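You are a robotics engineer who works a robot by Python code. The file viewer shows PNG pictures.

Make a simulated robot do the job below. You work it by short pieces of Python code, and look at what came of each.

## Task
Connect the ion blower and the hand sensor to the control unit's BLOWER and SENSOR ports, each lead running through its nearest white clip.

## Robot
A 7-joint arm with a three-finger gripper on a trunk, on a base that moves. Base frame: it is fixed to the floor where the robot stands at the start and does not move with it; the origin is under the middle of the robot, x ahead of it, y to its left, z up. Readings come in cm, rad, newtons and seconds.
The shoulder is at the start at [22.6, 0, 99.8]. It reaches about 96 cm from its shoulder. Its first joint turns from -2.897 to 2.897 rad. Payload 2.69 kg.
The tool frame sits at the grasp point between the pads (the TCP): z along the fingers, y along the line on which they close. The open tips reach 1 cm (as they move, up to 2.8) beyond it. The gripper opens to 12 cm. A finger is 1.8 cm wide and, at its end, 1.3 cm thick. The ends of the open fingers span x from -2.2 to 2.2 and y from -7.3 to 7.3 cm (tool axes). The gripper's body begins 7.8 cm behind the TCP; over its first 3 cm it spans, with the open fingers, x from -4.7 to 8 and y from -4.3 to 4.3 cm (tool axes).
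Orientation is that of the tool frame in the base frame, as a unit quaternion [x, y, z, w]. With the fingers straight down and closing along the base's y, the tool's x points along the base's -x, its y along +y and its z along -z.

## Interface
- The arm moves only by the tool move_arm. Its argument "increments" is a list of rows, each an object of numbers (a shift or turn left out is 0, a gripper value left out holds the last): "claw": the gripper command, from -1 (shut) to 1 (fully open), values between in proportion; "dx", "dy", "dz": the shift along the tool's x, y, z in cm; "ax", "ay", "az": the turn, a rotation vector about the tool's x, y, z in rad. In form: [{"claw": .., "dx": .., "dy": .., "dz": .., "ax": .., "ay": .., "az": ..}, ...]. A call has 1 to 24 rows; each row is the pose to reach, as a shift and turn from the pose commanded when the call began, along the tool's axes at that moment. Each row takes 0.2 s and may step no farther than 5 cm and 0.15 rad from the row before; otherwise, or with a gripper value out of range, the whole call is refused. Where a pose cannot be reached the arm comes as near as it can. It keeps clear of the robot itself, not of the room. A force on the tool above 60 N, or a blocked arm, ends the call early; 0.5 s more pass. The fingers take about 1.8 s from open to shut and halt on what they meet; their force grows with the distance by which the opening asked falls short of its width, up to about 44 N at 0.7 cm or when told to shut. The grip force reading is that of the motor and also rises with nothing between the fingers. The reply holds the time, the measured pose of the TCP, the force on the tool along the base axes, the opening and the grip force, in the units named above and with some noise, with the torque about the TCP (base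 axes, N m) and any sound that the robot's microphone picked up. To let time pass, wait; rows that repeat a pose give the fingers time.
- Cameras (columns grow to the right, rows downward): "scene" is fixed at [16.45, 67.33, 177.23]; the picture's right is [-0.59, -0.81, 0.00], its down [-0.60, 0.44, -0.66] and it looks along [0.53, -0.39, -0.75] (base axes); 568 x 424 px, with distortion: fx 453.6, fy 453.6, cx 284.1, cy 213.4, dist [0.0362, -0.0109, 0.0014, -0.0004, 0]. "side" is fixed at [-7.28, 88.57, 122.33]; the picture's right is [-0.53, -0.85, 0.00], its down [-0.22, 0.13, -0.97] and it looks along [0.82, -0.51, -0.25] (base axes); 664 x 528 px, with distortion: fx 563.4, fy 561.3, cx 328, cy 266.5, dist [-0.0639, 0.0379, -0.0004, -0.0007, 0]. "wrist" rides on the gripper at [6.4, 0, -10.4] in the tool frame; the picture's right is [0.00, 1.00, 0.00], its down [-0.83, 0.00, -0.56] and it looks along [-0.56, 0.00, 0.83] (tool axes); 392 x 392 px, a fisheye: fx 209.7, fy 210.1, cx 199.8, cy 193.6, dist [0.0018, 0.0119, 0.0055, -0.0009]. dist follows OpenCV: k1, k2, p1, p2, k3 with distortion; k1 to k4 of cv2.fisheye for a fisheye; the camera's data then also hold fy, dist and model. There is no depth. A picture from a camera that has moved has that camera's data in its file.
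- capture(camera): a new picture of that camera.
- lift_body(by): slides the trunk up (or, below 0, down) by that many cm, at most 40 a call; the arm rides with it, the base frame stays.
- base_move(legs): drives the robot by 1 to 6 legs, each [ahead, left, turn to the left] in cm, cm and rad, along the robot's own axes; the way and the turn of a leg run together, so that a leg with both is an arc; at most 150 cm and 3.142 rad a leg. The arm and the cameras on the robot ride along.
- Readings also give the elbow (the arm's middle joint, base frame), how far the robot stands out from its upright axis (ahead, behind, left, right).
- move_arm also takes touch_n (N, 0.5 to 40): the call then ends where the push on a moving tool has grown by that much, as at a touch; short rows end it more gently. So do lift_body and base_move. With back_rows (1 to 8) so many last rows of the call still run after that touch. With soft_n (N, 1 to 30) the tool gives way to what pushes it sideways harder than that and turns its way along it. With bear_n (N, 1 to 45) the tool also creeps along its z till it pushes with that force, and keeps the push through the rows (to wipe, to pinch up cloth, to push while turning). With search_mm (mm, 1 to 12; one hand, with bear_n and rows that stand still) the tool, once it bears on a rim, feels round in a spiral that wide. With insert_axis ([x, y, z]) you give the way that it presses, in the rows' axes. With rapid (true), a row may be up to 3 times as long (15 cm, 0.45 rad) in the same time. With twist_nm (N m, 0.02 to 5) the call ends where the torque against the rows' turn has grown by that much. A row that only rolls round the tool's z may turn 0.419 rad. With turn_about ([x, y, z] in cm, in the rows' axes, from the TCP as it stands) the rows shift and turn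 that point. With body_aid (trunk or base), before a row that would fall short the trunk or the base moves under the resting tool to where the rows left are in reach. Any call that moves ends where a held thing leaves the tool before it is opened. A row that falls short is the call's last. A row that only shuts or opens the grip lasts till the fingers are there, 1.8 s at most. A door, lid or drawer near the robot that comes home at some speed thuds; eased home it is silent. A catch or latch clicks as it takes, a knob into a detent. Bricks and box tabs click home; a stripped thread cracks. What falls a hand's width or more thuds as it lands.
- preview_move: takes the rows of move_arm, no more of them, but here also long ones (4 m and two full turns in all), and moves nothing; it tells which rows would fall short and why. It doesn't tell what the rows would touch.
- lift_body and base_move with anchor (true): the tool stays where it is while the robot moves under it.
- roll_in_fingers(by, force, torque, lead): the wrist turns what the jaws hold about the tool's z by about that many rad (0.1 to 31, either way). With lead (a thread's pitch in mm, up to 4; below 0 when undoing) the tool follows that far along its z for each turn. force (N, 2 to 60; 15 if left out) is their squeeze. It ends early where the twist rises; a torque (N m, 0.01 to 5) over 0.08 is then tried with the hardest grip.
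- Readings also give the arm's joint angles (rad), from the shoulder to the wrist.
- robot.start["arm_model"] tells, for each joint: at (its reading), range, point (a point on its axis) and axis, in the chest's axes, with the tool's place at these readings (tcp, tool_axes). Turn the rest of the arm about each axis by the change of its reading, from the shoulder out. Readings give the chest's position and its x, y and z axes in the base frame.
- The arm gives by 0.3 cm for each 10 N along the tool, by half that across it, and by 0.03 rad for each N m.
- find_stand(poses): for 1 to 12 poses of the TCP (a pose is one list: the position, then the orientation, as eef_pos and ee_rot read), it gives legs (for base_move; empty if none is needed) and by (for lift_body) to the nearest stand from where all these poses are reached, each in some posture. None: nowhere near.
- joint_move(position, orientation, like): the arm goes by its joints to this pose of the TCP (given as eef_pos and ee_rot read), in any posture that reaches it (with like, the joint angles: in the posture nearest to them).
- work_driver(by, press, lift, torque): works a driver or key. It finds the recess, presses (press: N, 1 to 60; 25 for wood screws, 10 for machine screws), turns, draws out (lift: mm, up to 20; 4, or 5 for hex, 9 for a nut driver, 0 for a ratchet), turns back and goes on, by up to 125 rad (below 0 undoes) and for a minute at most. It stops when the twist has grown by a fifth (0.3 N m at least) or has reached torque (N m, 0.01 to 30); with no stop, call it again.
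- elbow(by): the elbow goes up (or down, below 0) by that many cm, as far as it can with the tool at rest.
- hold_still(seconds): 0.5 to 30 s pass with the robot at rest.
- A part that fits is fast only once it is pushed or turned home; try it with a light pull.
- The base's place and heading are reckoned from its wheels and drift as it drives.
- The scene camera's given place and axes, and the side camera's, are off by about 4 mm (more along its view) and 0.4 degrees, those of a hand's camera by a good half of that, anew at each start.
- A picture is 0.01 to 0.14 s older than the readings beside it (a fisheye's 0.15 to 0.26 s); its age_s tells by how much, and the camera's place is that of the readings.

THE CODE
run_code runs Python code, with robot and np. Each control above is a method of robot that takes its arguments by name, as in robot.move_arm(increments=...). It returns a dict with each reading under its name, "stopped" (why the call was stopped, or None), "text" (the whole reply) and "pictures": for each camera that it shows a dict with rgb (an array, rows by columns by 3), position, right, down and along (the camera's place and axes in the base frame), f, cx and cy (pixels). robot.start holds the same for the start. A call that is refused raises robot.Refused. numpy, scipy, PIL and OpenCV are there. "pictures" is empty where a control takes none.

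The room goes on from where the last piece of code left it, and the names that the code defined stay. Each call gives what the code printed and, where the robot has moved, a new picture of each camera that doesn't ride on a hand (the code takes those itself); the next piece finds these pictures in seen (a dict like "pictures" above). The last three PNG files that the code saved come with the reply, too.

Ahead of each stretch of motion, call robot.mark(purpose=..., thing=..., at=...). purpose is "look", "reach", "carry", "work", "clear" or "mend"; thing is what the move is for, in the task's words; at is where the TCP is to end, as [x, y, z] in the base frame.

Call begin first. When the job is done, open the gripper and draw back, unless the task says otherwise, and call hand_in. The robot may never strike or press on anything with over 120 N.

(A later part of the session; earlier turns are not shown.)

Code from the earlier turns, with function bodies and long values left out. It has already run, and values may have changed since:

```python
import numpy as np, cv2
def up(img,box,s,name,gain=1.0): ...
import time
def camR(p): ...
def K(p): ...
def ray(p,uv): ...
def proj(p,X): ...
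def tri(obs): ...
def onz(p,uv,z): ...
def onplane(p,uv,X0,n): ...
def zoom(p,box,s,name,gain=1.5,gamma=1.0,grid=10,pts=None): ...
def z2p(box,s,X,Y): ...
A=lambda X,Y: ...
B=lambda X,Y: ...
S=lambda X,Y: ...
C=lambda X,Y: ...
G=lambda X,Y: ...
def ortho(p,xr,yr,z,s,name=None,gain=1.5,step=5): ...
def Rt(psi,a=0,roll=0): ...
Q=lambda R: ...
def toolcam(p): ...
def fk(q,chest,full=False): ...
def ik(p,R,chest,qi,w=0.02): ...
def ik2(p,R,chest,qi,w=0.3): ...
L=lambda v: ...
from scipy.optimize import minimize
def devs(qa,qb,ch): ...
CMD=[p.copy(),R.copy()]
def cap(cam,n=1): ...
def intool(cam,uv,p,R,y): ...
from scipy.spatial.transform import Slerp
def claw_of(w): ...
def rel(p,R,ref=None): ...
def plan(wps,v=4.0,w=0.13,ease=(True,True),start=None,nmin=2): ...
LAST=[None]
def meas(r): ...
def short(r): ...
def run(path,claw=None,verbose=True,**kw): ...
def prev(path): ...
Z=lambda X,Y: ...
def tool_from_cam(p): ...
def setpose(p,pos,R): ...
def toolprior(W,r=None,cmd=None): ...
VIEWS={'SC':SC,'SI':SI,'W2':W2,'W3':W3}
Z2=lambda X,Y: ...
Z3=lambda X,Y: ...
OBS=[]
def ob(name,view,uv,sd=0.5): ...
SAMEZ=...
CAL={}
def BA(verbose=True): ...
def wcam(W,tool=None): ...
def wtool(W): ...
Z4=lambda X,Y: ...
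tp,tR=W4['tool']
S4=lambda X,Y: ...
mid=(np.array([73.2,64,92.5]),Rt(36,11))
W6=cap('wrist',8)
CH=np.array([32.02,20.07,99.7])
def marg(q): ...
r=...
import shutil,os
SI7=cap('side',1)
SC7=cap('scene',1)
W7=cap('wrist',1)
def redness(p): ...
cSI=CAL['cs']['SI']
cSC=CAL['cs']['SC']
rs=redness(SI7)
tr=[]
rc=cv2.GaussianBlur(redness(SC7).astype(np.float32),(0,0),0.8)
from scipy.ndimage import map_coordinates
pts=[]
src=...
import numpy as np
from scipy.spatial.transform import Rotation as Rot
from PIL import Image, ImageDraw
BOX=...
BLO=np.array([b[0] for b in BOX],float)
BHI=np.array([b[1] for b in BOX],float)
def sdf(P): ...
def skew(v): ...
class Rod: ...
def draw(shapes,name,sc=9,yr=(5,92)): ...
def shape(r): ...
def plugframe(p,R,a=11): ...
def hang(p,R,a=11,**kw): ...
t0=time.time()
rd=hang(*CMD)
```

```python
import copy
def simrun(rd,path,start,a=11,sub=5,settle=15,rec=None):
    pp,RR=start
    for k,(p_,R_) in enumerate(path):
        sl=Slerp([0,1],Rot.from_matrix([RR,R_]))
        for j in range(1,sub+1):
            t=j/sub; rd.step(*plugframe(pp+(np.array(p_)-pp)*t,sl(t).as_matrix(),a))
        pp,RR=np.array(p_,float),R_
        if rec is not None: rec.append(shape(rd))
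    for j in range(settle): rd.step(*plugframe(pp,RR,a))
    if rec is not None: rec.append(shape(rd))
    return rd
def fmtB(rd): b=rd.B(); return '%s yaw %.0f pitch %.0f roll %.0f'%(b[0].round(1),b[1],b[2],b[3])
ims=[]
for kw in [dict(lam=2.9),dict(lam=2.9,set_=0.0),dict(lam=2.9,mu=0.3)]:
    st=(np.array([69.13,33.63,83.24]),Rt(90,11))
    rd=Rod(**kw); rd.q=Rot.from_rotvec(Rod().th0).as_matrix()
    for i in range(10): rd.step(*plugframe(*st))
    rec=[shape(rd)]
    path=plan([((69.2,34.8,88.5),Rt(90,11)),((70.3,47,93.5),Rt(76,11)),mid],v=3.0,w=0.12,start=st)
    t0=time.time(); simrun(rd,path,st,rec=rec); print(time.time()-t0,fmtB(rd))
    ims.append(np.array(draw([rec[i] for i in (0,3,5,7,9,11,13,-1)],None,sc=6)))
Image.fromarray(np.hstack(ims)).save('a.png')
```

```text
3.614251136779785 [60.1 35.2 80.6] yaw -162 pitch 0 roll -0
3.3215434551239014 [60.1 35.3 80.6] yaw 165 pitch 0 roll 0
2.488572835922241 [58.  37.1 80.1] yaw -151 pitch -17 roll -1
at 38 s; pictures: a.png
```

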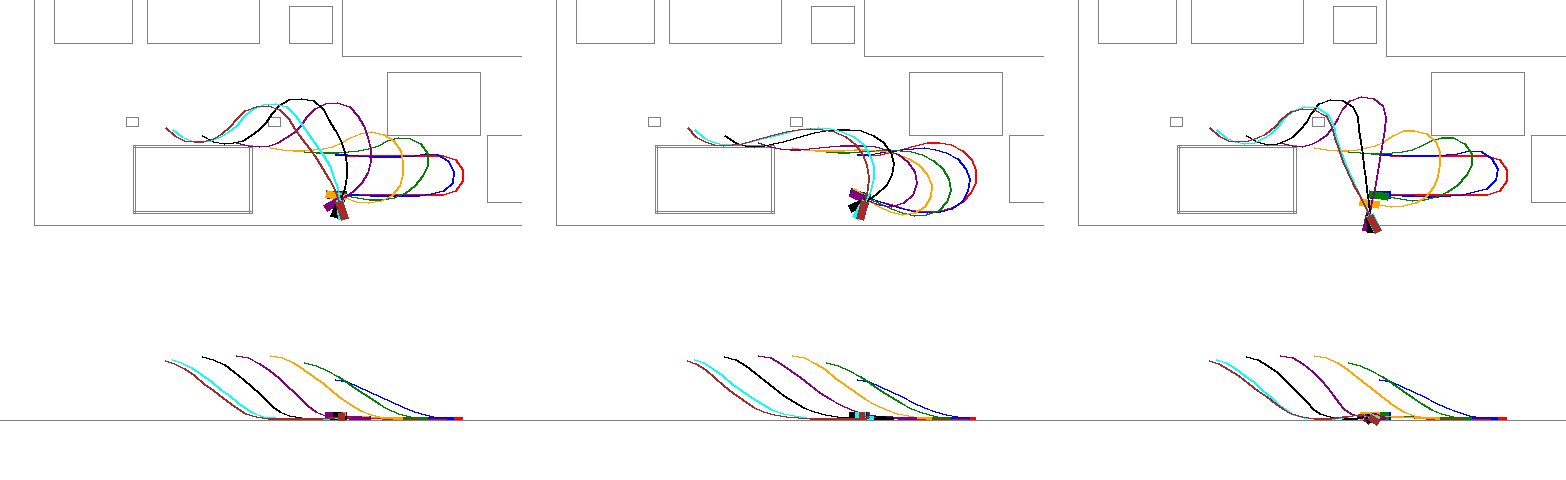

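```python
START=(CMD[0].copy(),CMD[1].copy())
VAR=[dict(lam=2.9,mu=0.3),dict(lam=3.3,mu=0.22),dict(lam=2.6,mu=0.5,Wp=0.05),dict(lam=2.9,mu=0.3,set_=0.5,gj=0.4)]
def trial(wps,st=None,var=VAR,side=1,a=11,v=2.5,show=6,sc=4.5,yr=(5,92),**kw2):
    st=st or START; path=plan(wps,v=v,start=st); ims=[];rds=[]
    for kw in var:
        rd=hang(*st,a=a,side=side,**kw,**kw2); rec=[]; simrun(rd,path,st,a=a,rec=rec,sub=4 if False else 5); print('  ',fmtB(rd))
        I=np.linspace(len(rec)*0.45,len(rec)-1,show).astype(int)
        ims.append(np.array(draw([rec[i] for i in I],None,sc=sc,yr=yr))); rds.append(rd)
    return np.hstack(ims),rds
eB=((83.5+0.65,64.7,86.5),Rt(0,11)); eP=((83.5+0.65,76.5,86.5),Rt(0,11))
out=[]
print('N1'); im,rN1=trial([((68,79,129.5),Rt(30,55)),((71,79,125),Rt(25,50)),((73,72,113),Rt(15,30)),((76,65,98),Rt(5,15)),((79,64.7,88),Rt(0,11)),eB]); out.append(im)
print('M1'); im,rM1=trial([((65,65,133),Rt(25,50)),((76,42,133),Rt(20,55)),((78,35,129),Rt(25,55)),((79,45,122),Rt(50,40)),((79,62,106),Rt(60,20)),((78,73,92),Rt(25,11)),((79.5,76.5,87),Rt(0,11)),eP]); out.append(im)
Image.fromarray(np.vstack(out)).save('a.png')
```

```text
N1
   [71.1 77.5 80.6] yaw 76 pitch -2 roll -3
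   [71.3 77.6 80.6] yaw 79 pitch -1 roll -2
   [70.6 79.6 80.6] yaw 63 pitch -2 roll -87
   [71.6 78.6 80.6] yaw 73 pitch -1 roll -1
M1
   [77.5 37.6 80.6] yaw -81 pitch 1 roll 0
   [76.2 38.5 80.6] yaw -87 pitch 1 roll 0
   [78.3 36.8 80.6] yaw -82 pitch 1 roll 0
   [78.4 36.5 80.6] yaw -82 pitch 1 roll 0
at 38 s; pictures: a.png
```

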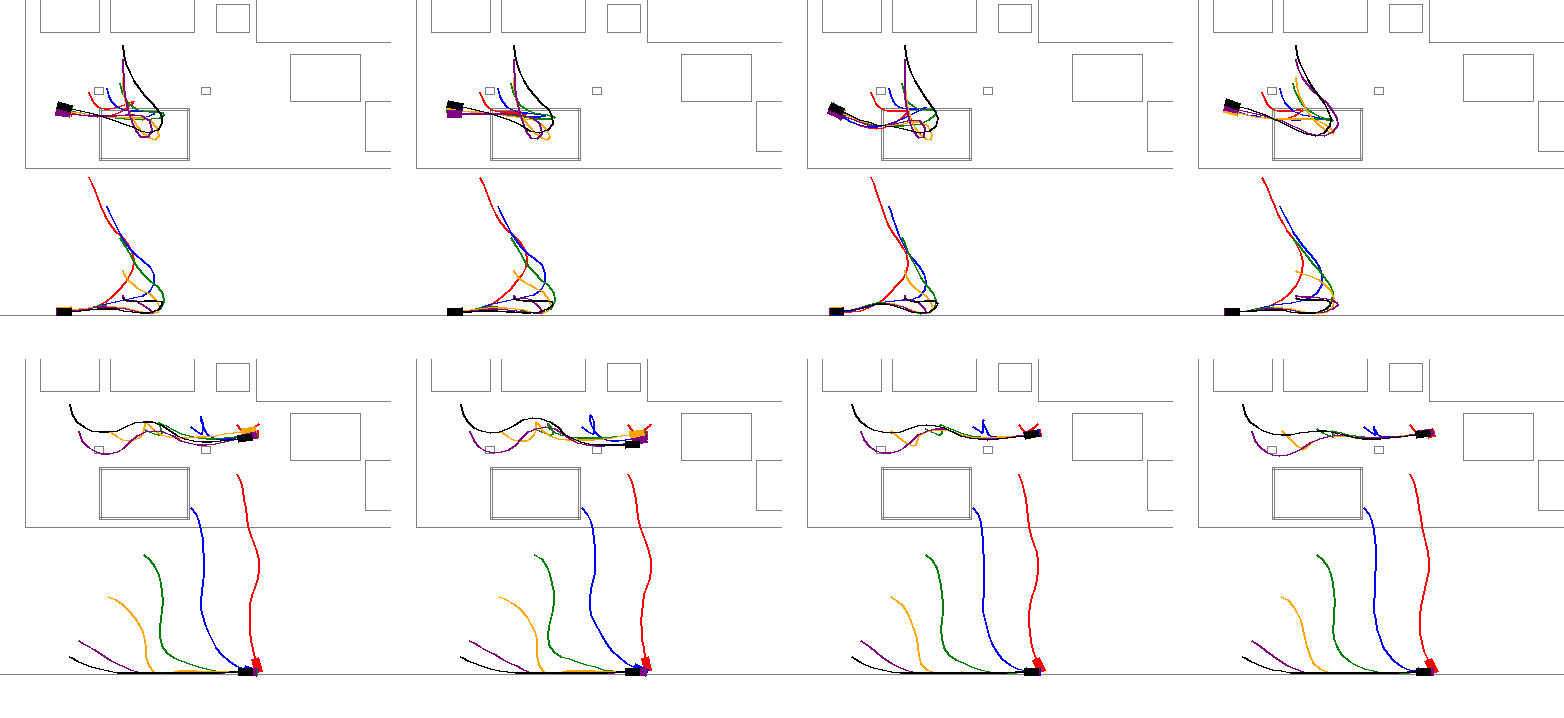

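```python
def moveB(rd,wps,n=40,rec=None):
    """wps: (rear point of B, yaw, extra) path; keeps B's present roll snapped to 90 deg"""
    idx=np.where(rd.seg==rd.N)[0][:8]; pos=rd.x[-1].copy(); Rb=rd.R[-1].copy(); yaw0=rd.B()[1]
    Rl=Rot.from_euler('z',-yaw0,degrees=True).as_matrix()@Rb
    ps=np.array([pos]+[w[0] for w in wps],float); ys=np.array([yaw0]+[w[1] for w in wps],float); s=np.r_[0,np.cumsum(np.linalg.norm(np.diff(ps,axis=0),axis=1)+0.1*np.abs(np.diff(ys)))]
    for t in list(np.linspace(0,s[-1],n))+[s[-1]]*15:
        p_=np.array([np.interp(t,s,ps[:,k]) for k in range(3)]); R_=Rot.from_euler('z',np.interp(t,s,ys),degrees=True).as_matrix()@Rl
        rd.pins=[(i,p_+R_@rd.loc[i],2.0) for i in idx]; rd.step(rd.p0,rd.R0)
        if rec is not None: rec.append(shape(rd))
    return rd
def pinch(rd,seg,wps,n=40,rec=None):
    idx=[seg*3,seg*3+2]; base=[p for p in rd.pins if rd.seg[p[0]]==rd.N]; c=rd.P[idx].mean(0); d=rd.P[idx[1]]-rd.P[idx[0]]; h=np.linalg.norm(d)/2; yaw0=np.degrees(np.arctan2(d[1],d[0]))
    ys=np.degrees(np.unwrap(np.radians([yaw0]+[w[1] for w in wps])));ps=np.array([c]+[w[0] for w in wps],float); s=np.r_[0,np.cumsum(np.linalg.norm(np.diff(ps,axis=0),axis=1)+0.1*np.abs(np.diff(ys)))]
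    for t in list(np.linspace(0,s[-1],n))+[s[-1]]*15:
        p_=np.array([np.interp(t,s,ps[:,k]) for k in range(3)]); y=np.radians(np.interp(t,s,ys)); u=np.array([np.cos(y),np.sin(y),0])
        rd.pins=base+[(idx[0],p_-h*u,2.0),(idx[1],p_+h*u,2.0)]; rd.step(rd.p0,rd.R0)
        if rec is not None: rec.append(shape(rd))
    return rd
out=[]
for rds,wps,seg,pw in [(rN1,[((72,76.5,85),70),((80,76.5,84),0),((84.8,76.5,83.85),0)],11,[((72,73.5,85),90),((74.7,73.5,82.5),90)]),(rM1,[((77,42,87),-80),((78,58,88),-20),((80,64.7,84),0),((84.8,64.7,83.85),0)],8,[((72,73.5,85),-90),((74.7,73.5,82.5),-90)])]:
    ims=[]
    for rd in rds:
        rd=copy.deepcopy(rd); rec=[]; moveB(rd,wps,n=70,rec=rec); s1=shape(rd); pinch(rd,seg,pw); 
        ims.append(np.array(draw([rec[0],rec[35],s1,shape(rd)],None,sc=8,yr=(45,92))))
    out.append(np.hstack(ims))
Image.fromarray(np.vstack(out)).save('a.png')
```

```text
at 38 s; pictures: a.png
```

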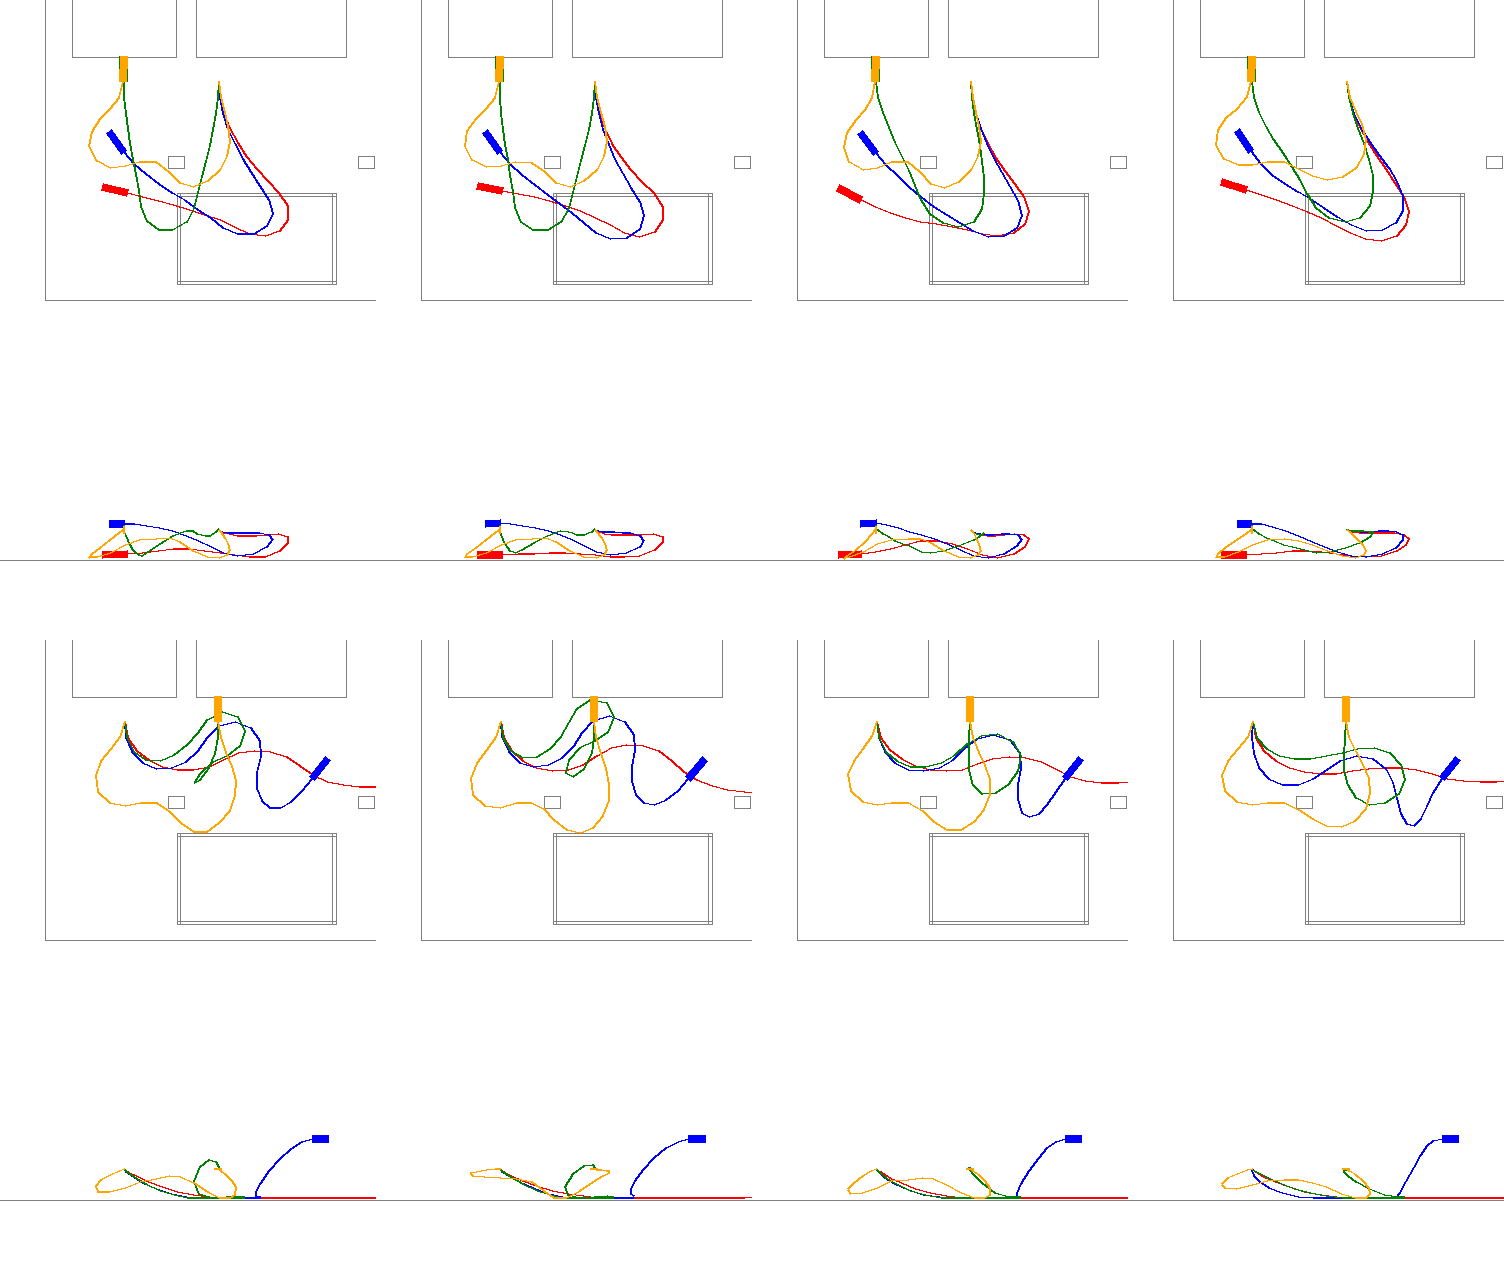

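```python
w1=[((64,80,129.8),Rt(38,50)),((69.5,81,126.5),Rt(35,54)),((71,79,121),Rt(28,46)),((72.3,73,112),Rt(16,31))]
w2=[((75.5,66,98),Rt(6,15)),((78.3,64.7,88.6),Rt(0.3,11)),((80.8,64.7,86.5),Rt(0.3,11))]
q=np.array(LAST[0]['joint angles'])
for p_,R_ in w1+w2:
    q,e=ik2(np.array(p_,float),R_,CH,q,w=0.5); pts=fk(q,CH,True)[2]; print(p_,q,round(e,2),pts[3].round(),pts[5].round())
path=plan(w1+w2,v=2.2); print(len(path)); prev(path)
im,rN=trial(w1+w2+[eB],v=2.2); Image.fromarray(im).save('a.png')
```

```text
(64, 80, 129.8) [-1.79  1.94  0.62  0.97 -1.4  -1.68  0.05] 0.0 [ 37.  52. 115.] [ 50.  69. 145.]
(69.5, 81, 126.5) [-1.73  1.83  0.63  1.07 -1.36 -1.57  0.03] 0.0 [ 39.  54. 112.] [ 54.  70. 140.]
(71, 79, 121) [-1.77  1.82  0.77  1.11 -1.53 -1.6   0.08] 0.0 [ 38.  54. 111.] [ 56.  71. 137.]
(72.3, 73, 112) [-1.83  1.83  0.99  1.27 -1.77 -1.66  0.14] 0.0 [ 36.  54. 111.] [ 61.  70. 132.]
(75.5, 66, 98) [-1.81  1.79  1.25  1.52 -1.81 -1.64  0.1 ] 0.0 [ 37.  55. 109.] [ 69.  65. 121.]
(78.3, 64.7, 88.6) [-1.74  1.71  1.4   1.56 -1.74 -1.55  0.15] 0.0 [ 39.  56. 105.] [ 74.  65. 112.]
(80.8, 64.7, 86.5) [-1.68  1.68  1.43  1.52 -1.7  -1.52  0.14] 0.0 [ 42.  56. 104.] [ 76.  65. 110.]
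30
every row is in reach
   [70.3 80.3 80.6] yaw 85 pitch 0 roll -0
   [69.8 80.3 80.6] yaw 87 pitch -0 roll -2
   [71.1 81.1 80.6] yaw 100 pitch 1 roll 0
   [69.8 80.3 80.6] yaw 98 pitch -0 roll 0
at 38 s; pictures: scene, side, a.png
```

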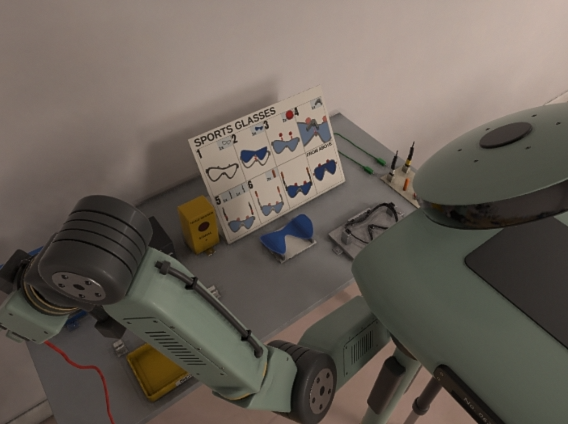

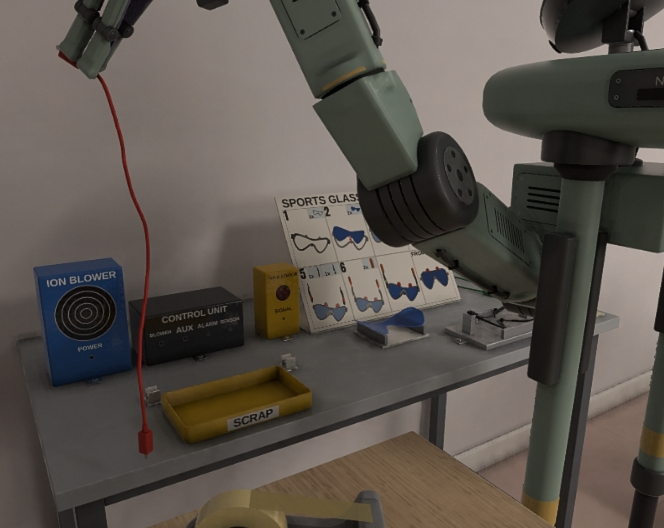

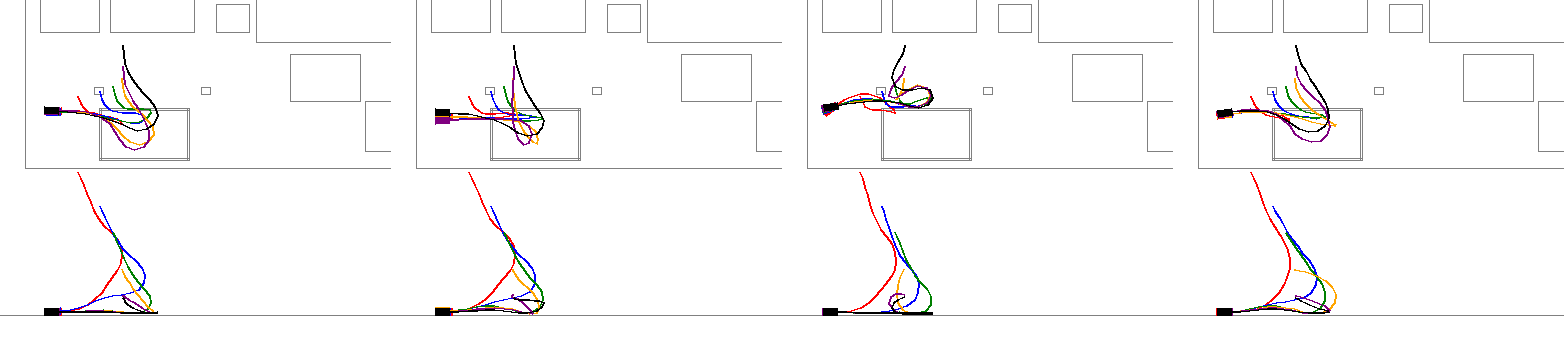

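```python
robot.mark(purpose="mend",thing="red lead's free plug, laid back on the table",at=[72.3,72.5,112])
w1=[((64,79.3,129.8),Rt(38,50)),((69.8,80.2,126.5),Rt(35,54)),((71.2,78.3,121),Rt(28,46)),((72.3,72.5,112),Rt(16,31))]
path=plan(w1,v=1.6); print(len(path))
r=run(path)
SI8=cap('side',1);SC8=cap('scene',1)
zoom(SI8,(20,200,320,480),4,'a.png',1.5,grid=20)
```

```text
22
t 43.0 pos [72.5, 72.36, 112.16] F [0.0, -0.3, -0.5] T [-0.06, -0.01, -0.02] w 1.3 gf 44.0 q [-1.751, 1.724, 0.82, 1.304, -1.595, -1.796, 0.103] stopped: None
   > joints allow a turn about the tool's z of: [2.793, -3.142]
   err to last row [ 0.2  -0.14  0.16] [ 0.25  0.13 -0.18]
at 43 s; pictures: scene, side, a.png
```

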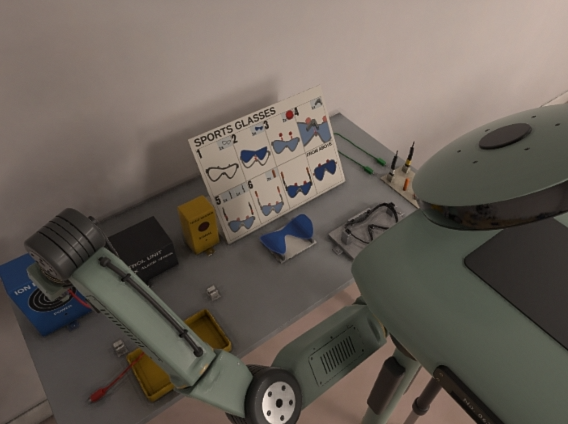

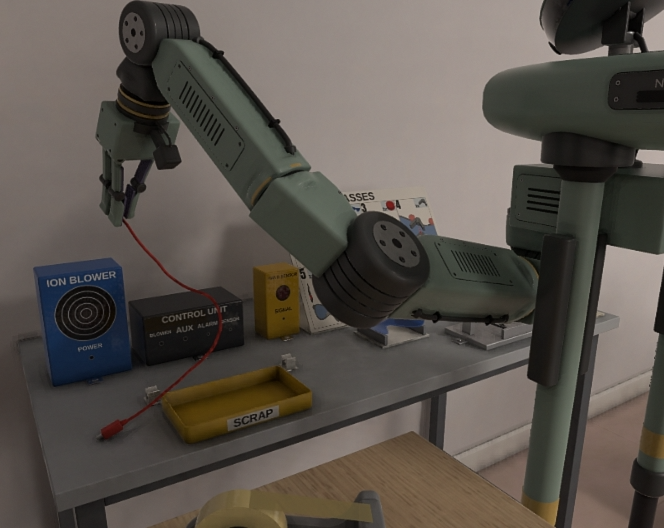

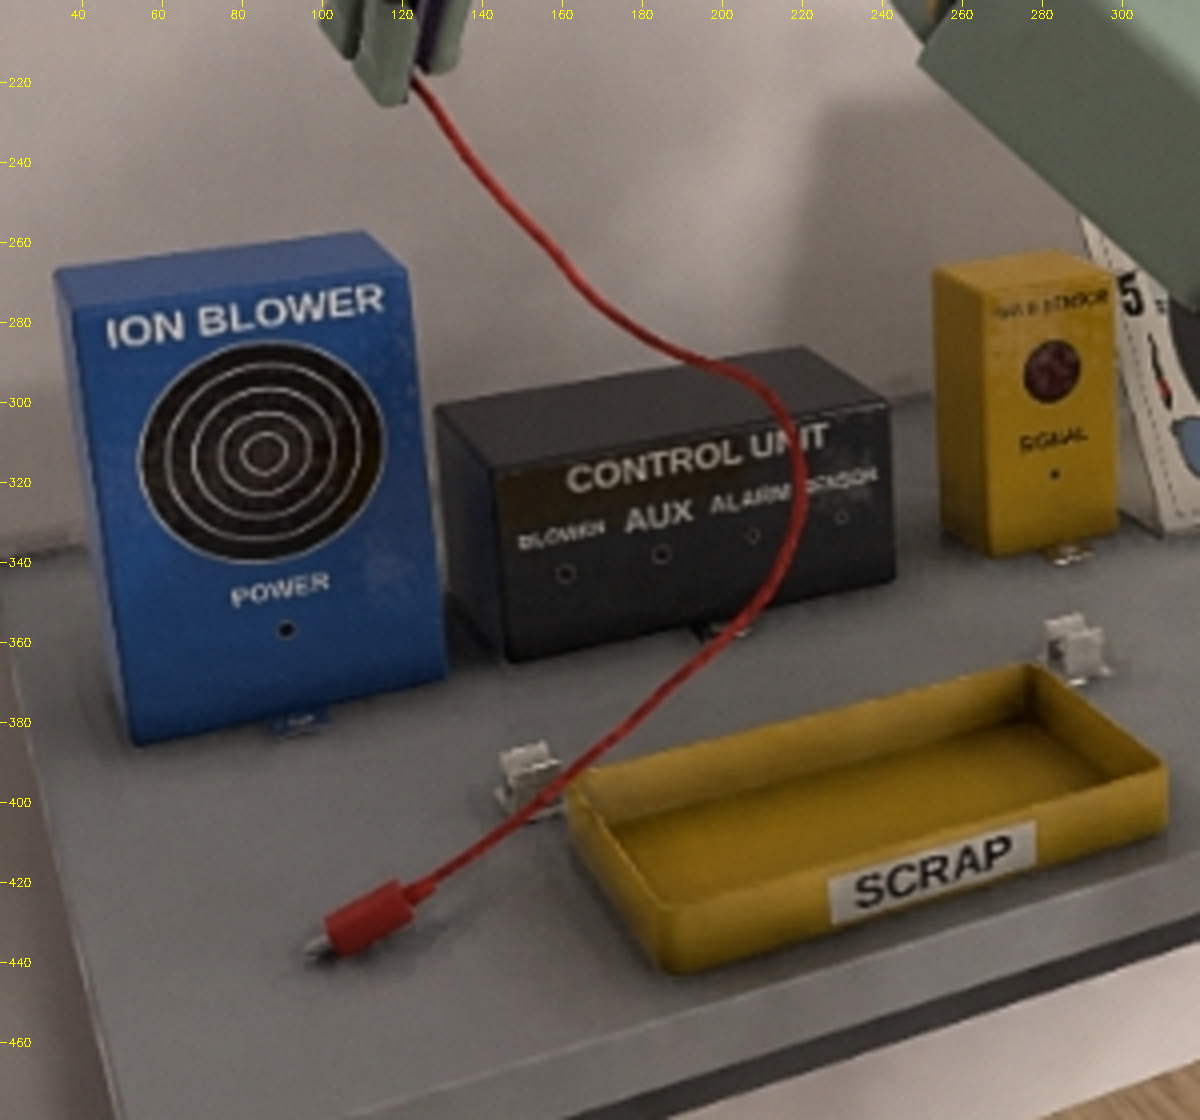

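```python
print('B tip',onz(cSI,(97,437),80.4),'rear',tri([(cSI,(121,423)),(cSC,(103,391))]))
rds=[];ims=[]
for kw in [dict(lam=2.9,mu=0.4),dict(lam=3.6,mu=0.4),dict(lam=2.9,mu=0.4,Wp=0.12,Wc=0.06),dict(lam=3.3,mu=0.6,Wp=0.1,Wc=0.07,set_=0.8)]:
    rd=hang(*START,**kw); simrun(rd,path,START,settle=5); rds.append(rd); print(fmtB(rd))
    zoom(SI8,(70,200,250,460),2.2,'t.png',1.5,grid=0,pts=proj(cSI,shape(rd))); ims.append(np.array(Image.open('t.png')))
Image.fromarray(np.hstack(ims)).save('a.png')
```

```text
B tip [67.25 79.58 80.4 ] rear (array([66.88, 76.33, 81.77]), [array([-0.1,  0. ]), array([ 0., -0.])])
[69.5 78.9 80.6] yaw 92 pitch -1 roll -90
[69.2 79.  80.6] yaw 82 pitch -1 roll -90
[69.3 78.5 80.6] yaw 79 pitch -2 roll -90
[69.1 78.4 80.6] yaw 81 pitch -2 roll -90
at 43 s; pictures: t.png, a.png
```

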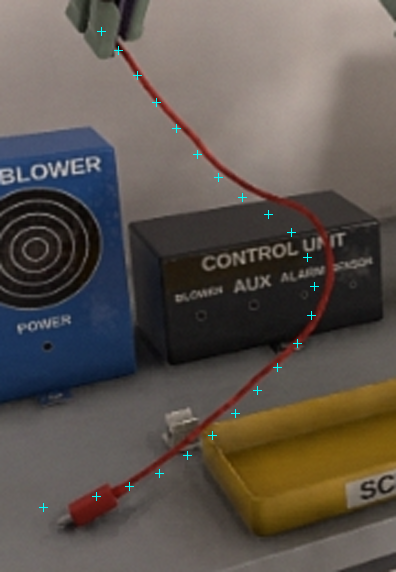

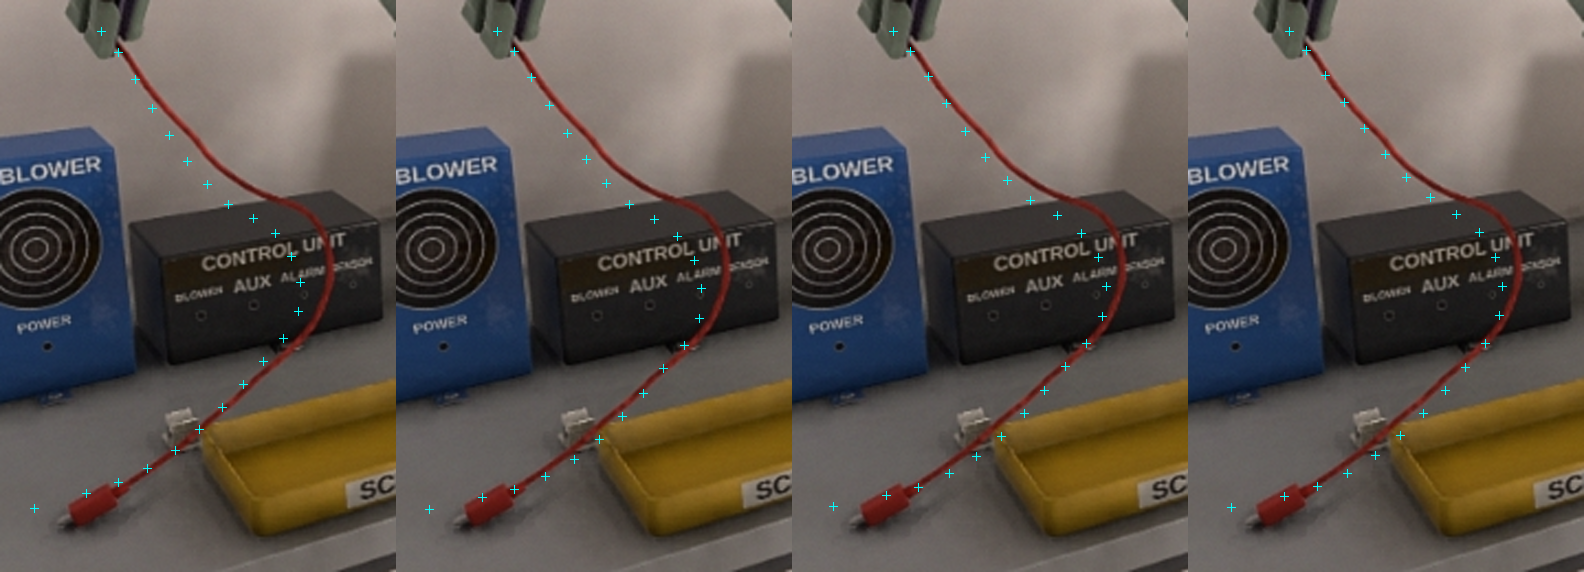

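```python
w2=[((75.3,65.5,98),Rt(8,15)),((78.3,64.7,88.6),Rt(0.3,11)),((80.8,64.7,86.5),Rt(0.3,11))]
VAR=[dict(lam=4.0,mu=0.3),dict(lam=3.6,mu=0.3,Wp=0.04,Wc=0.09),dict(lam=3.3,mu=0.4,Wp=0.12,Wc=0.04),dict(lam=4.5,mu=0.5,Wp=0.05,Wc=0.06,set_=0.7)]
w1s=[((a[0][0]-2,a[0][1]-0.5,a[0][2]),a[1]) for a in w1[:3]]+[w1[3]]
im,rN=trial(w1s+w2+[eB],var=VAR,v=2.0,sc=8,yr=(45,92)); Image.fromarray(im).save('a.png')
```

```text
[68.8 78.9 80.6] yaw 81 pitch -1 roll -1
   [68.6 79.6 80.7] yaw 102 pitch -4 roll -3
   [67.9 78.  80.6] yaw 69 pitch -2 roll -1
   [67.4 78.2 80.8] yaw 80 pitch -10 roll -1
at 43 s; pictures: a.png
```

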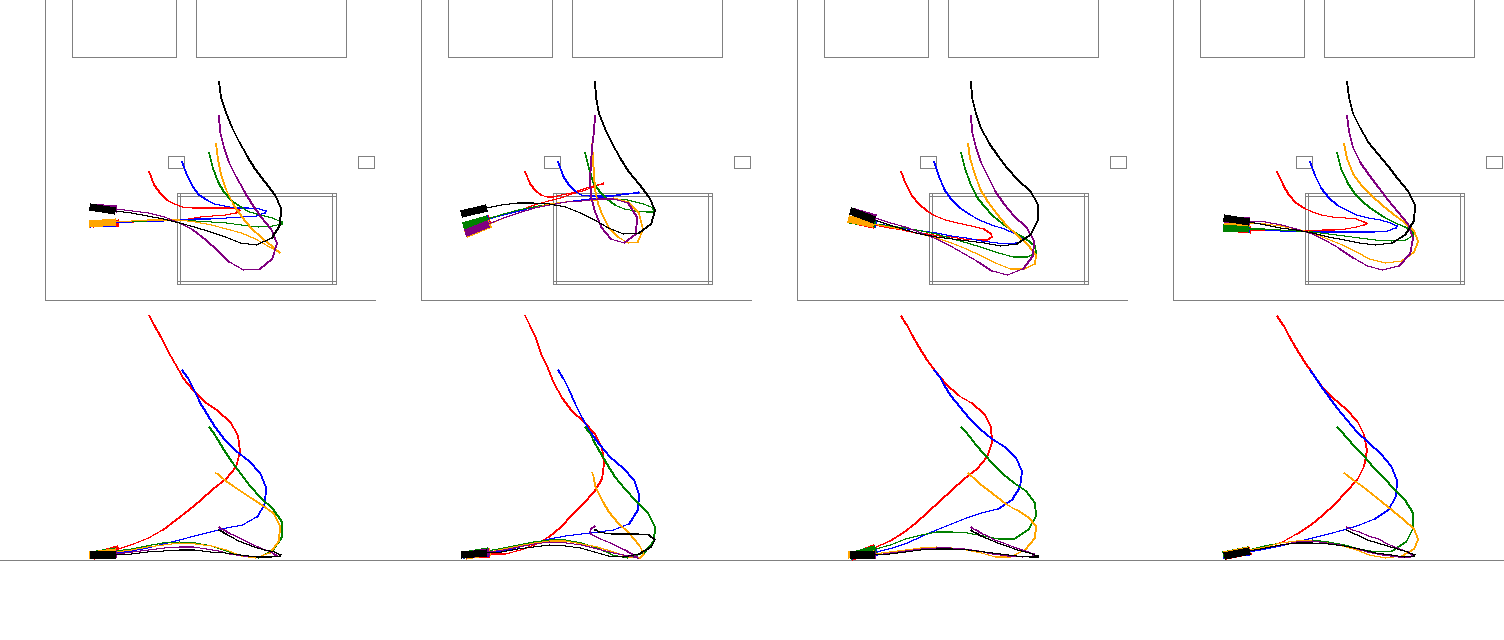

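```python
robot.mark(purpose="carry",thing="red lead's plug to the control unit's BLOWER port",at=[84.3,64.7,86.5])
so=(np.array([80.8,64.7,86.5]),Rt(0.3,11))
path=plan([((76.8,66,98),Rt(8,15)),((79.2,64.7,89),Rt(0.3,11)),so],v=2.0)+[so,so]
r=run(path)
W9=cap('wrist',10); toolprior(W9,r,CMD)
SI9=cap('side',6);SC9=cap('scene',6)
zoom(W9,(0,0,392,392),3,'a.png',1.4,grid=20)
zoom(W9,(165,150,240,250),11,'b.png',2.6,0.9,grid=5)
zoom(SI9,(60,300,260,460),6,'c.png',1.7,grid=10)
```

```text
t 47.0 pos [80.7, 64.56, 86.63] F [-0.4, 0.2, 0.1] T [0.01, 0.02, -0.05] w 1.3 gf 43.5 q [-1.649, 1.538, 1.286, 1.534, -1.548, -1.665, 0.119] stopped: None
   > mean force: [0.15, -0.09, -0.51]
   > joints allow a turn about the tool's z of: [2.793, -3.142]
   err to last row [-0.1  -0.14  0.13] [0.18 0.22 0.18]
at 47 s; pictures: scene, side, a.png, b.png, c.png
```

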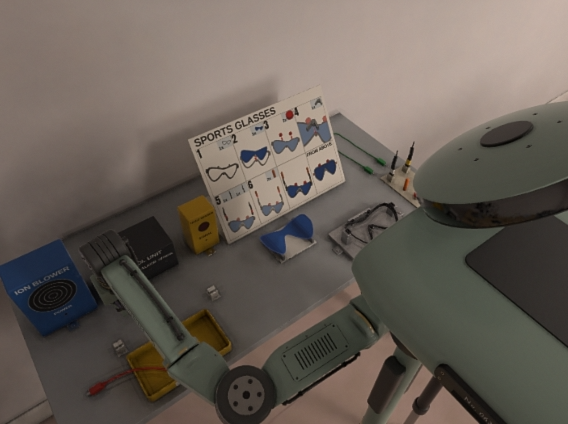

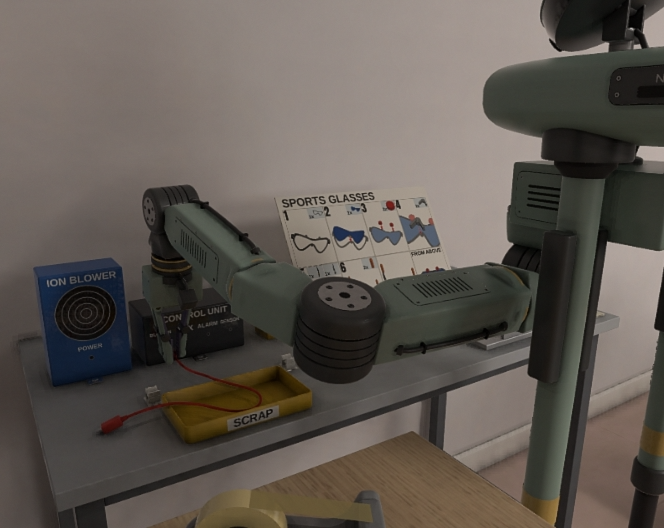

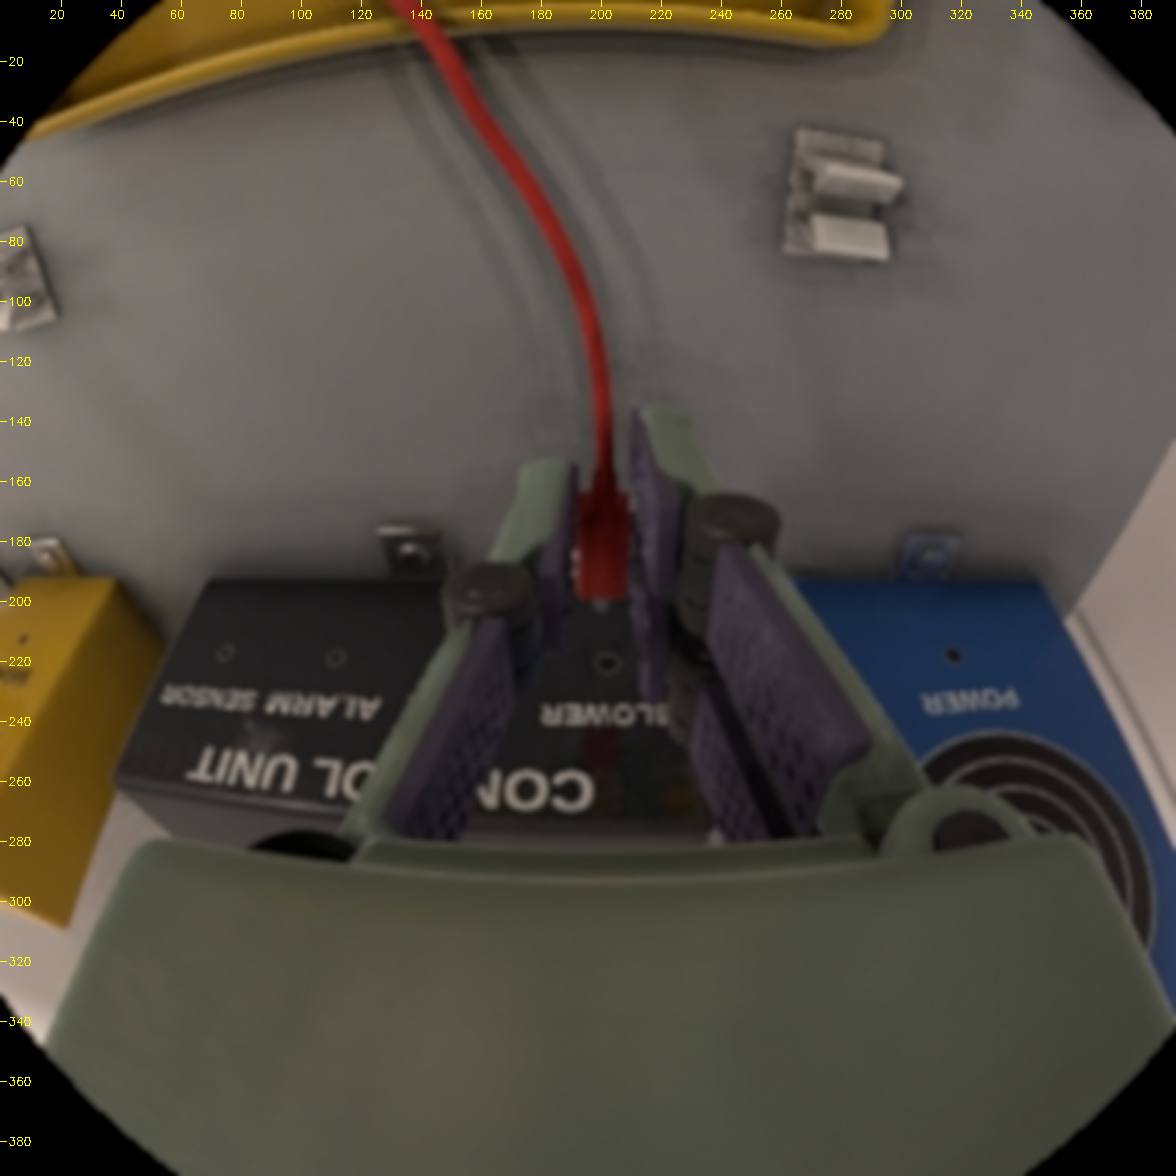

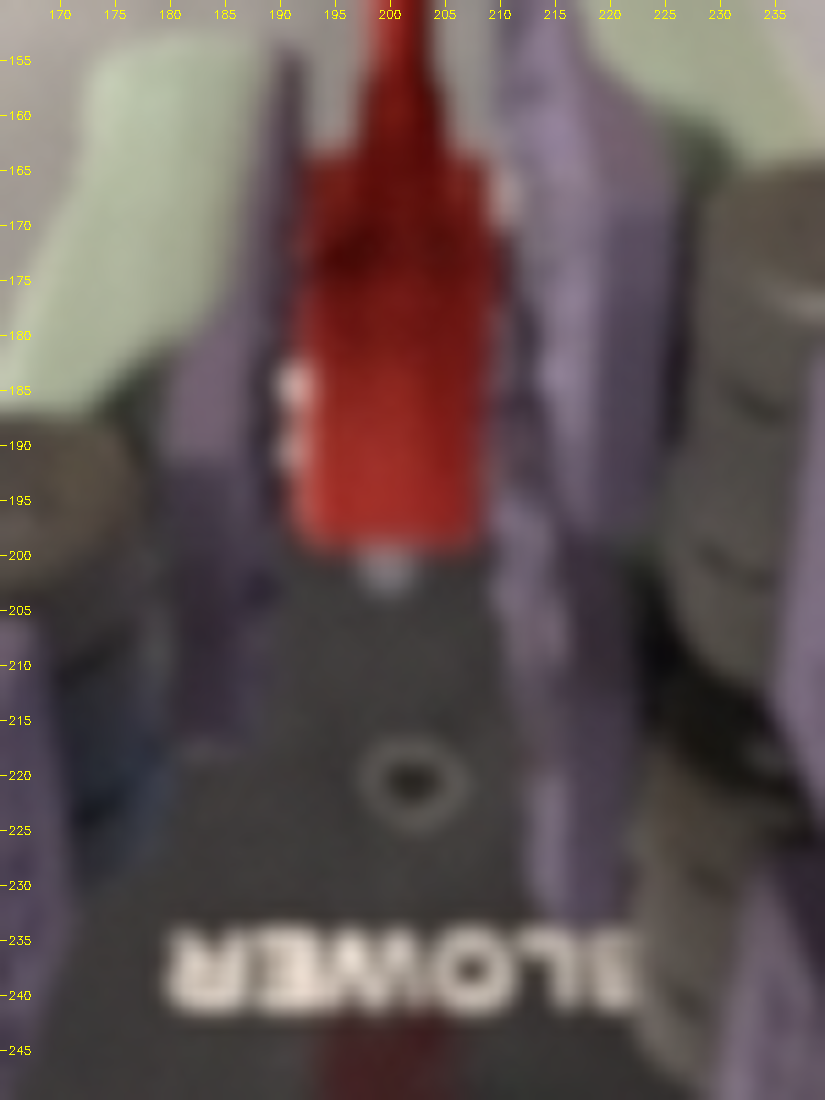

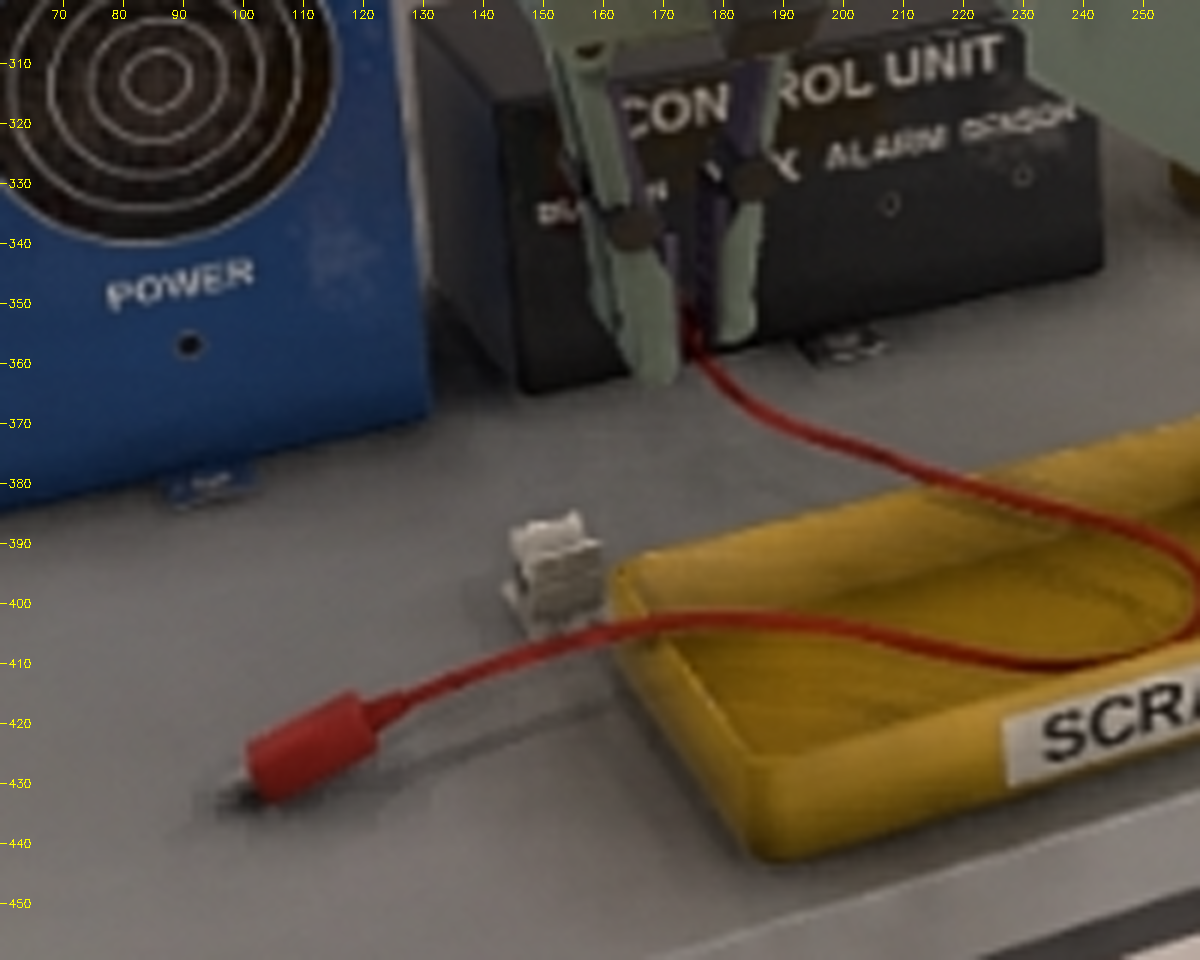

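```python
def sym_center(p,uv,rad=5,rng=1.5):
    """centre of point symmetry near uv"""
    g=p['rgb'].mean(-1); yy,xx=np.mgrid[-rad:rad+.1:.5,-rad:rad+.1:.5]; m=np.hypot(xx,yy)<=rad; xx,yy=xx[m],yy[m]
    def c(u):
        a=map_coordinates(g,[u[1]+yy,u[0]+xx],order=3); b=map_coordinates(g,[u[1]-yy,u[0]-xx],order=3); d=a-b
        A_=np.c_[xx,yy]; d=d-A_@np.linalg.lstsq(A_,d,rcond=None)[0]
        return (d**2).mean()
    return minimize(c,np.array(uv,float),method='Nelder-Mead',options=dict(xatol=0.02,fatol=1e-4,initial_simplex=np.array(uv,float)+np.array([[0,0],[.4,0],[0,.4]]))).x
VIEWS['W9']=W9; VIEWS['W6']=W6
for n,XY in [('SENSOR',(157,187)),('ALARM',(361,290)),('AUX',(572,390)),('BLOWER',(783,487)),('power',(1276,692))]:
    u=z2p((30,140),7,*XY); c=sym_center(W6,u,3.5); print(n,np.round(u,1),c); ob(n,'W6',c,0.25)
for n,u,rr in [('BLOWER',z2p((165,150),11,412,782),6),('SENSOR',z2p((0,0),3,225.5,652.5),4),('ALARM',z2p((0,0),3,336,658),4.5),('power',z2p((0,0),3,953,655),5),('signal',z2p((0,0),3,23,639),3)]:
    c=sym_center(W9,u,rr); print(n,np.round(u,1),c); ob(n,'W9',c,0.25 if n!='signal' else 0.5)
ob('cu_br','W9',z2p((0,0),3,210,578),0.8);ob('cu_br','W6',z2p((0,0),3,151,428),0.8);ob('bl_bl','W9',z2p((0,0),3,1042,582),0.8);ob('se_bl','W9',z2p((0,0),3,111,577),0.8)
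OBS[:]=[o for o in OBS if o[1]!='W3']; VIEWS.pop('W3')
Xs=BA()
c9=CAL['cs']['W9']; tp,tR=c9['toolfit']; print('tool',tp)
wt=wtool(W9)
# pin tip in the tool frame, from the grasp geometry
fw=np.array([-np.cos(np.radians(11)),0,np.sin(np.radians(11))]); up=np.array([-np.sin(np.radians(11)),0,-np.cos(np.radians(11))])
for h in (2.55,2.65,2.75):
    a=onplane(wt,z2p((165,150),11,387,596),-(h-0.27)*up,up); b=onplane(wt,z2p((165,150),11,390,545),-(h-0.6)*up,up); print(h,'tip fwd',a@fw,'lat',a[1],'front',b@fw,b[1])
```

```text
SENSOR [ 51.9 166.2] [ 51.73 166.19]
ALARM [ 81.1 180.9] [ 80.95 180.98]
AUX [111.2 195.2] [111.39 195.32]
BLOWER [141.4 209.1] [141.45 209.07]
power [211.8 238.4] [211.83 238.6 ]
BLOWER [202.  220.6] [202.03 220.7 ]
SENSOR [ 74.7 217. ] [ 74.54 217.15]
ALARM [111.5 218.8] [111.38 218.79]
power [317.2 217.8] [317.42 217.96]
signal [  7.2 212.5] [  7.34 212.69]
Traceback (most recent call last):
  File "code44", line 17, in <module>
    Xs=BA()
  File "code20", line 40, in BA
    X0.append(tri(o)[0] if len(o)>1 else PTS[n])
                                         ~~~^^^
KeyError: 'B_tr'
at 47 s; pictures: none, as the robot has not moved
```

```python
OBS[:]=[o for o in OBS if o[0]!='B_tr']; SAMEZ[3]=(['A_tr','A_tf'],0.03)
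Xs=BA()
c9=CAL['cs']['W9']; tp,tR=c9['toolfit']; print('tool',tp, 'cmd',CMD[0])
wt=wtool(W9)
fw=np.array([-np.cos(np.radians(11)),0,np.sin(np.radians(11))]); up=np.array([-np.sin(np.radians(11)),0,-np.cos(np.radians(11))])
for h in (2.55,2.65,2.75):
    a=onplane(wt,z2p((165,150),11,387,596),-(h-0.27)*up,up); b=onplane(wt,z2p((165,150),11,390,545),-(h-0.6)*up,up); print(h,'tip fwd',a@fw,'lat',a[1],'front',b@fw,b[1])
d=tR.T@(Xs['BLOWER']-tp); print('port in hand: fwd',d@fw,'lat',d[1],'up',d@up)
```

```text
mount [ 0.04 -0.1  -0.07] [ 0.01 -0.11 -0.1 ] face yaw 0.39 rms 0.37
SC [-0.06  0.24 -0.15] [-0.38  0.09  0.38]
SI [ 0.56 -0.24  0.19] [0.07 0.12 0.09]
W2 [-0.01  0.02  0.02] [ 0.02 -0.04  0.03]
W4 [ 0.   -0.04  0.02] [ 0.    0.01 -0.02]
W6 [-0.01 -0.   -0.04] [ 0.01  0.04 -0.02]
W9 [0.02 0.   0.  ] [ 0.   -0.01  0.03]
ALARM [87.69 56.03 83.85]  AUX [87.65 60.41 83.85]  A_tf [69.11 37.17 81.01]  A_tr [69.14 34.34 81.01]  BLOWER [87.62 64.79 83.85]  SENSOR [87.72 51.65 83.85]  bl_bl [87.7  82.96 80.02]  bl_br [87.91 70.21 80.  ]  bl_tr [87.8  70.21 98.55]  board_l [85.58 35.1  80.43]  board_r [85.77 -6.5  80.37]  cu_bl [87.89 67.49 80.01]  cu_br [87.92 48.99 80.02]  cu_tr [88.12 48.8  89.03]  eye [87.8  40.3  89.23]  f1 [66.04 36.64 80.88]  f2 [66.05 34.89 80.52]  f3 [66.05 34.11 80.36]  f4 [66.03 32.3  80.02]  fan [87.55 76.61 91.75]  fix [61.35 10.74 79.98]  gr1_c [ 85.17 -15.43  80.56]  gr2_c [ 85.64 -21.44  80.49]  lensplate [72.42 27.2  80.04]  power [87.54 76.61 83.85]  red1_tip [69.06 37.97 80.52]  red2_tip [63.08 37.85 80.54]  se_bl [87.76 43.72 80.14]  se_br [87.99 36.61 80.02]  se_tl [87.94 43.82 93.71]  signal [87.78 40.29 83.84]
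tool [80.78 64.6  86.57] cmd [80.8 64.7 86.5]
2.55 tip fwd 4.088215166080998 lat -0.08996962441176835 front 3.2054287918495112 -0.07011839829106975
2.65 tip fwd 4.197744707809025 lat -0.0899157766296484 front 3.310217647831901 -0.06988242169404515
2.75 tip fwd 4.307274249537055 lat -0.08986192884752847 front 3.415006503814288 -0.06964644509702059
port in hand: fwd 6.84611639549303 lat 0.1268341590324834 up -2.7060587170821697
at 47 s; pictures: none, as the robot has not moved
```

```python
tip_t=4.2*fw-2.64*up+np.array([0,-0.09,0])
port_rel=tR@d   # port from the TCP, base axes
R1=Rt(1.6,11)
Rerr=tR@CMD[1].T
tgt=CMD[0]+port_rel-np.array([0.3,0,0])-Rerr@R1@tip_t
print(tgt)
pre=(tgt,R1)
r=run(plan([pre],v=1.0)+[pre,pre])
W10=cap('wrist',10); toolprior(W10,r,CMD)
zoom(W10,(175,175,230,235),16,'a.png',2.6,0.9,grid=5,pts=[proj(wt,tip_t),proj(wt,tip_t+0.3*fw)])
SI10=cap('side',6);SC10=cap('scene',6)
zoom(SI10,(135,320,195,370),16,'b.png',2.2,grid=10)
```

```text
[83.14 64.85 86.43]
t 48.4 pos [83.22, 64.68, 86.54] F [-1.8, -0.2, 1.8] T [-0.03, -0.02, -0.03] w 1.3 gf 44.4 q [-1.587, 1.55, 1.297, 1.468, -1.536, -1.649, 0.11] stopped: None
   > mean force: [0.09, -0.1, -0.25]
   > joints allow a turn about the tool's z of: [2.793, -3.142]
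   err to last row [ 0.08 -0.17  0.11] [ 0.22 -0.02 -0.31]
at 48 s; pictures: scene, side, a.png, b.png
```

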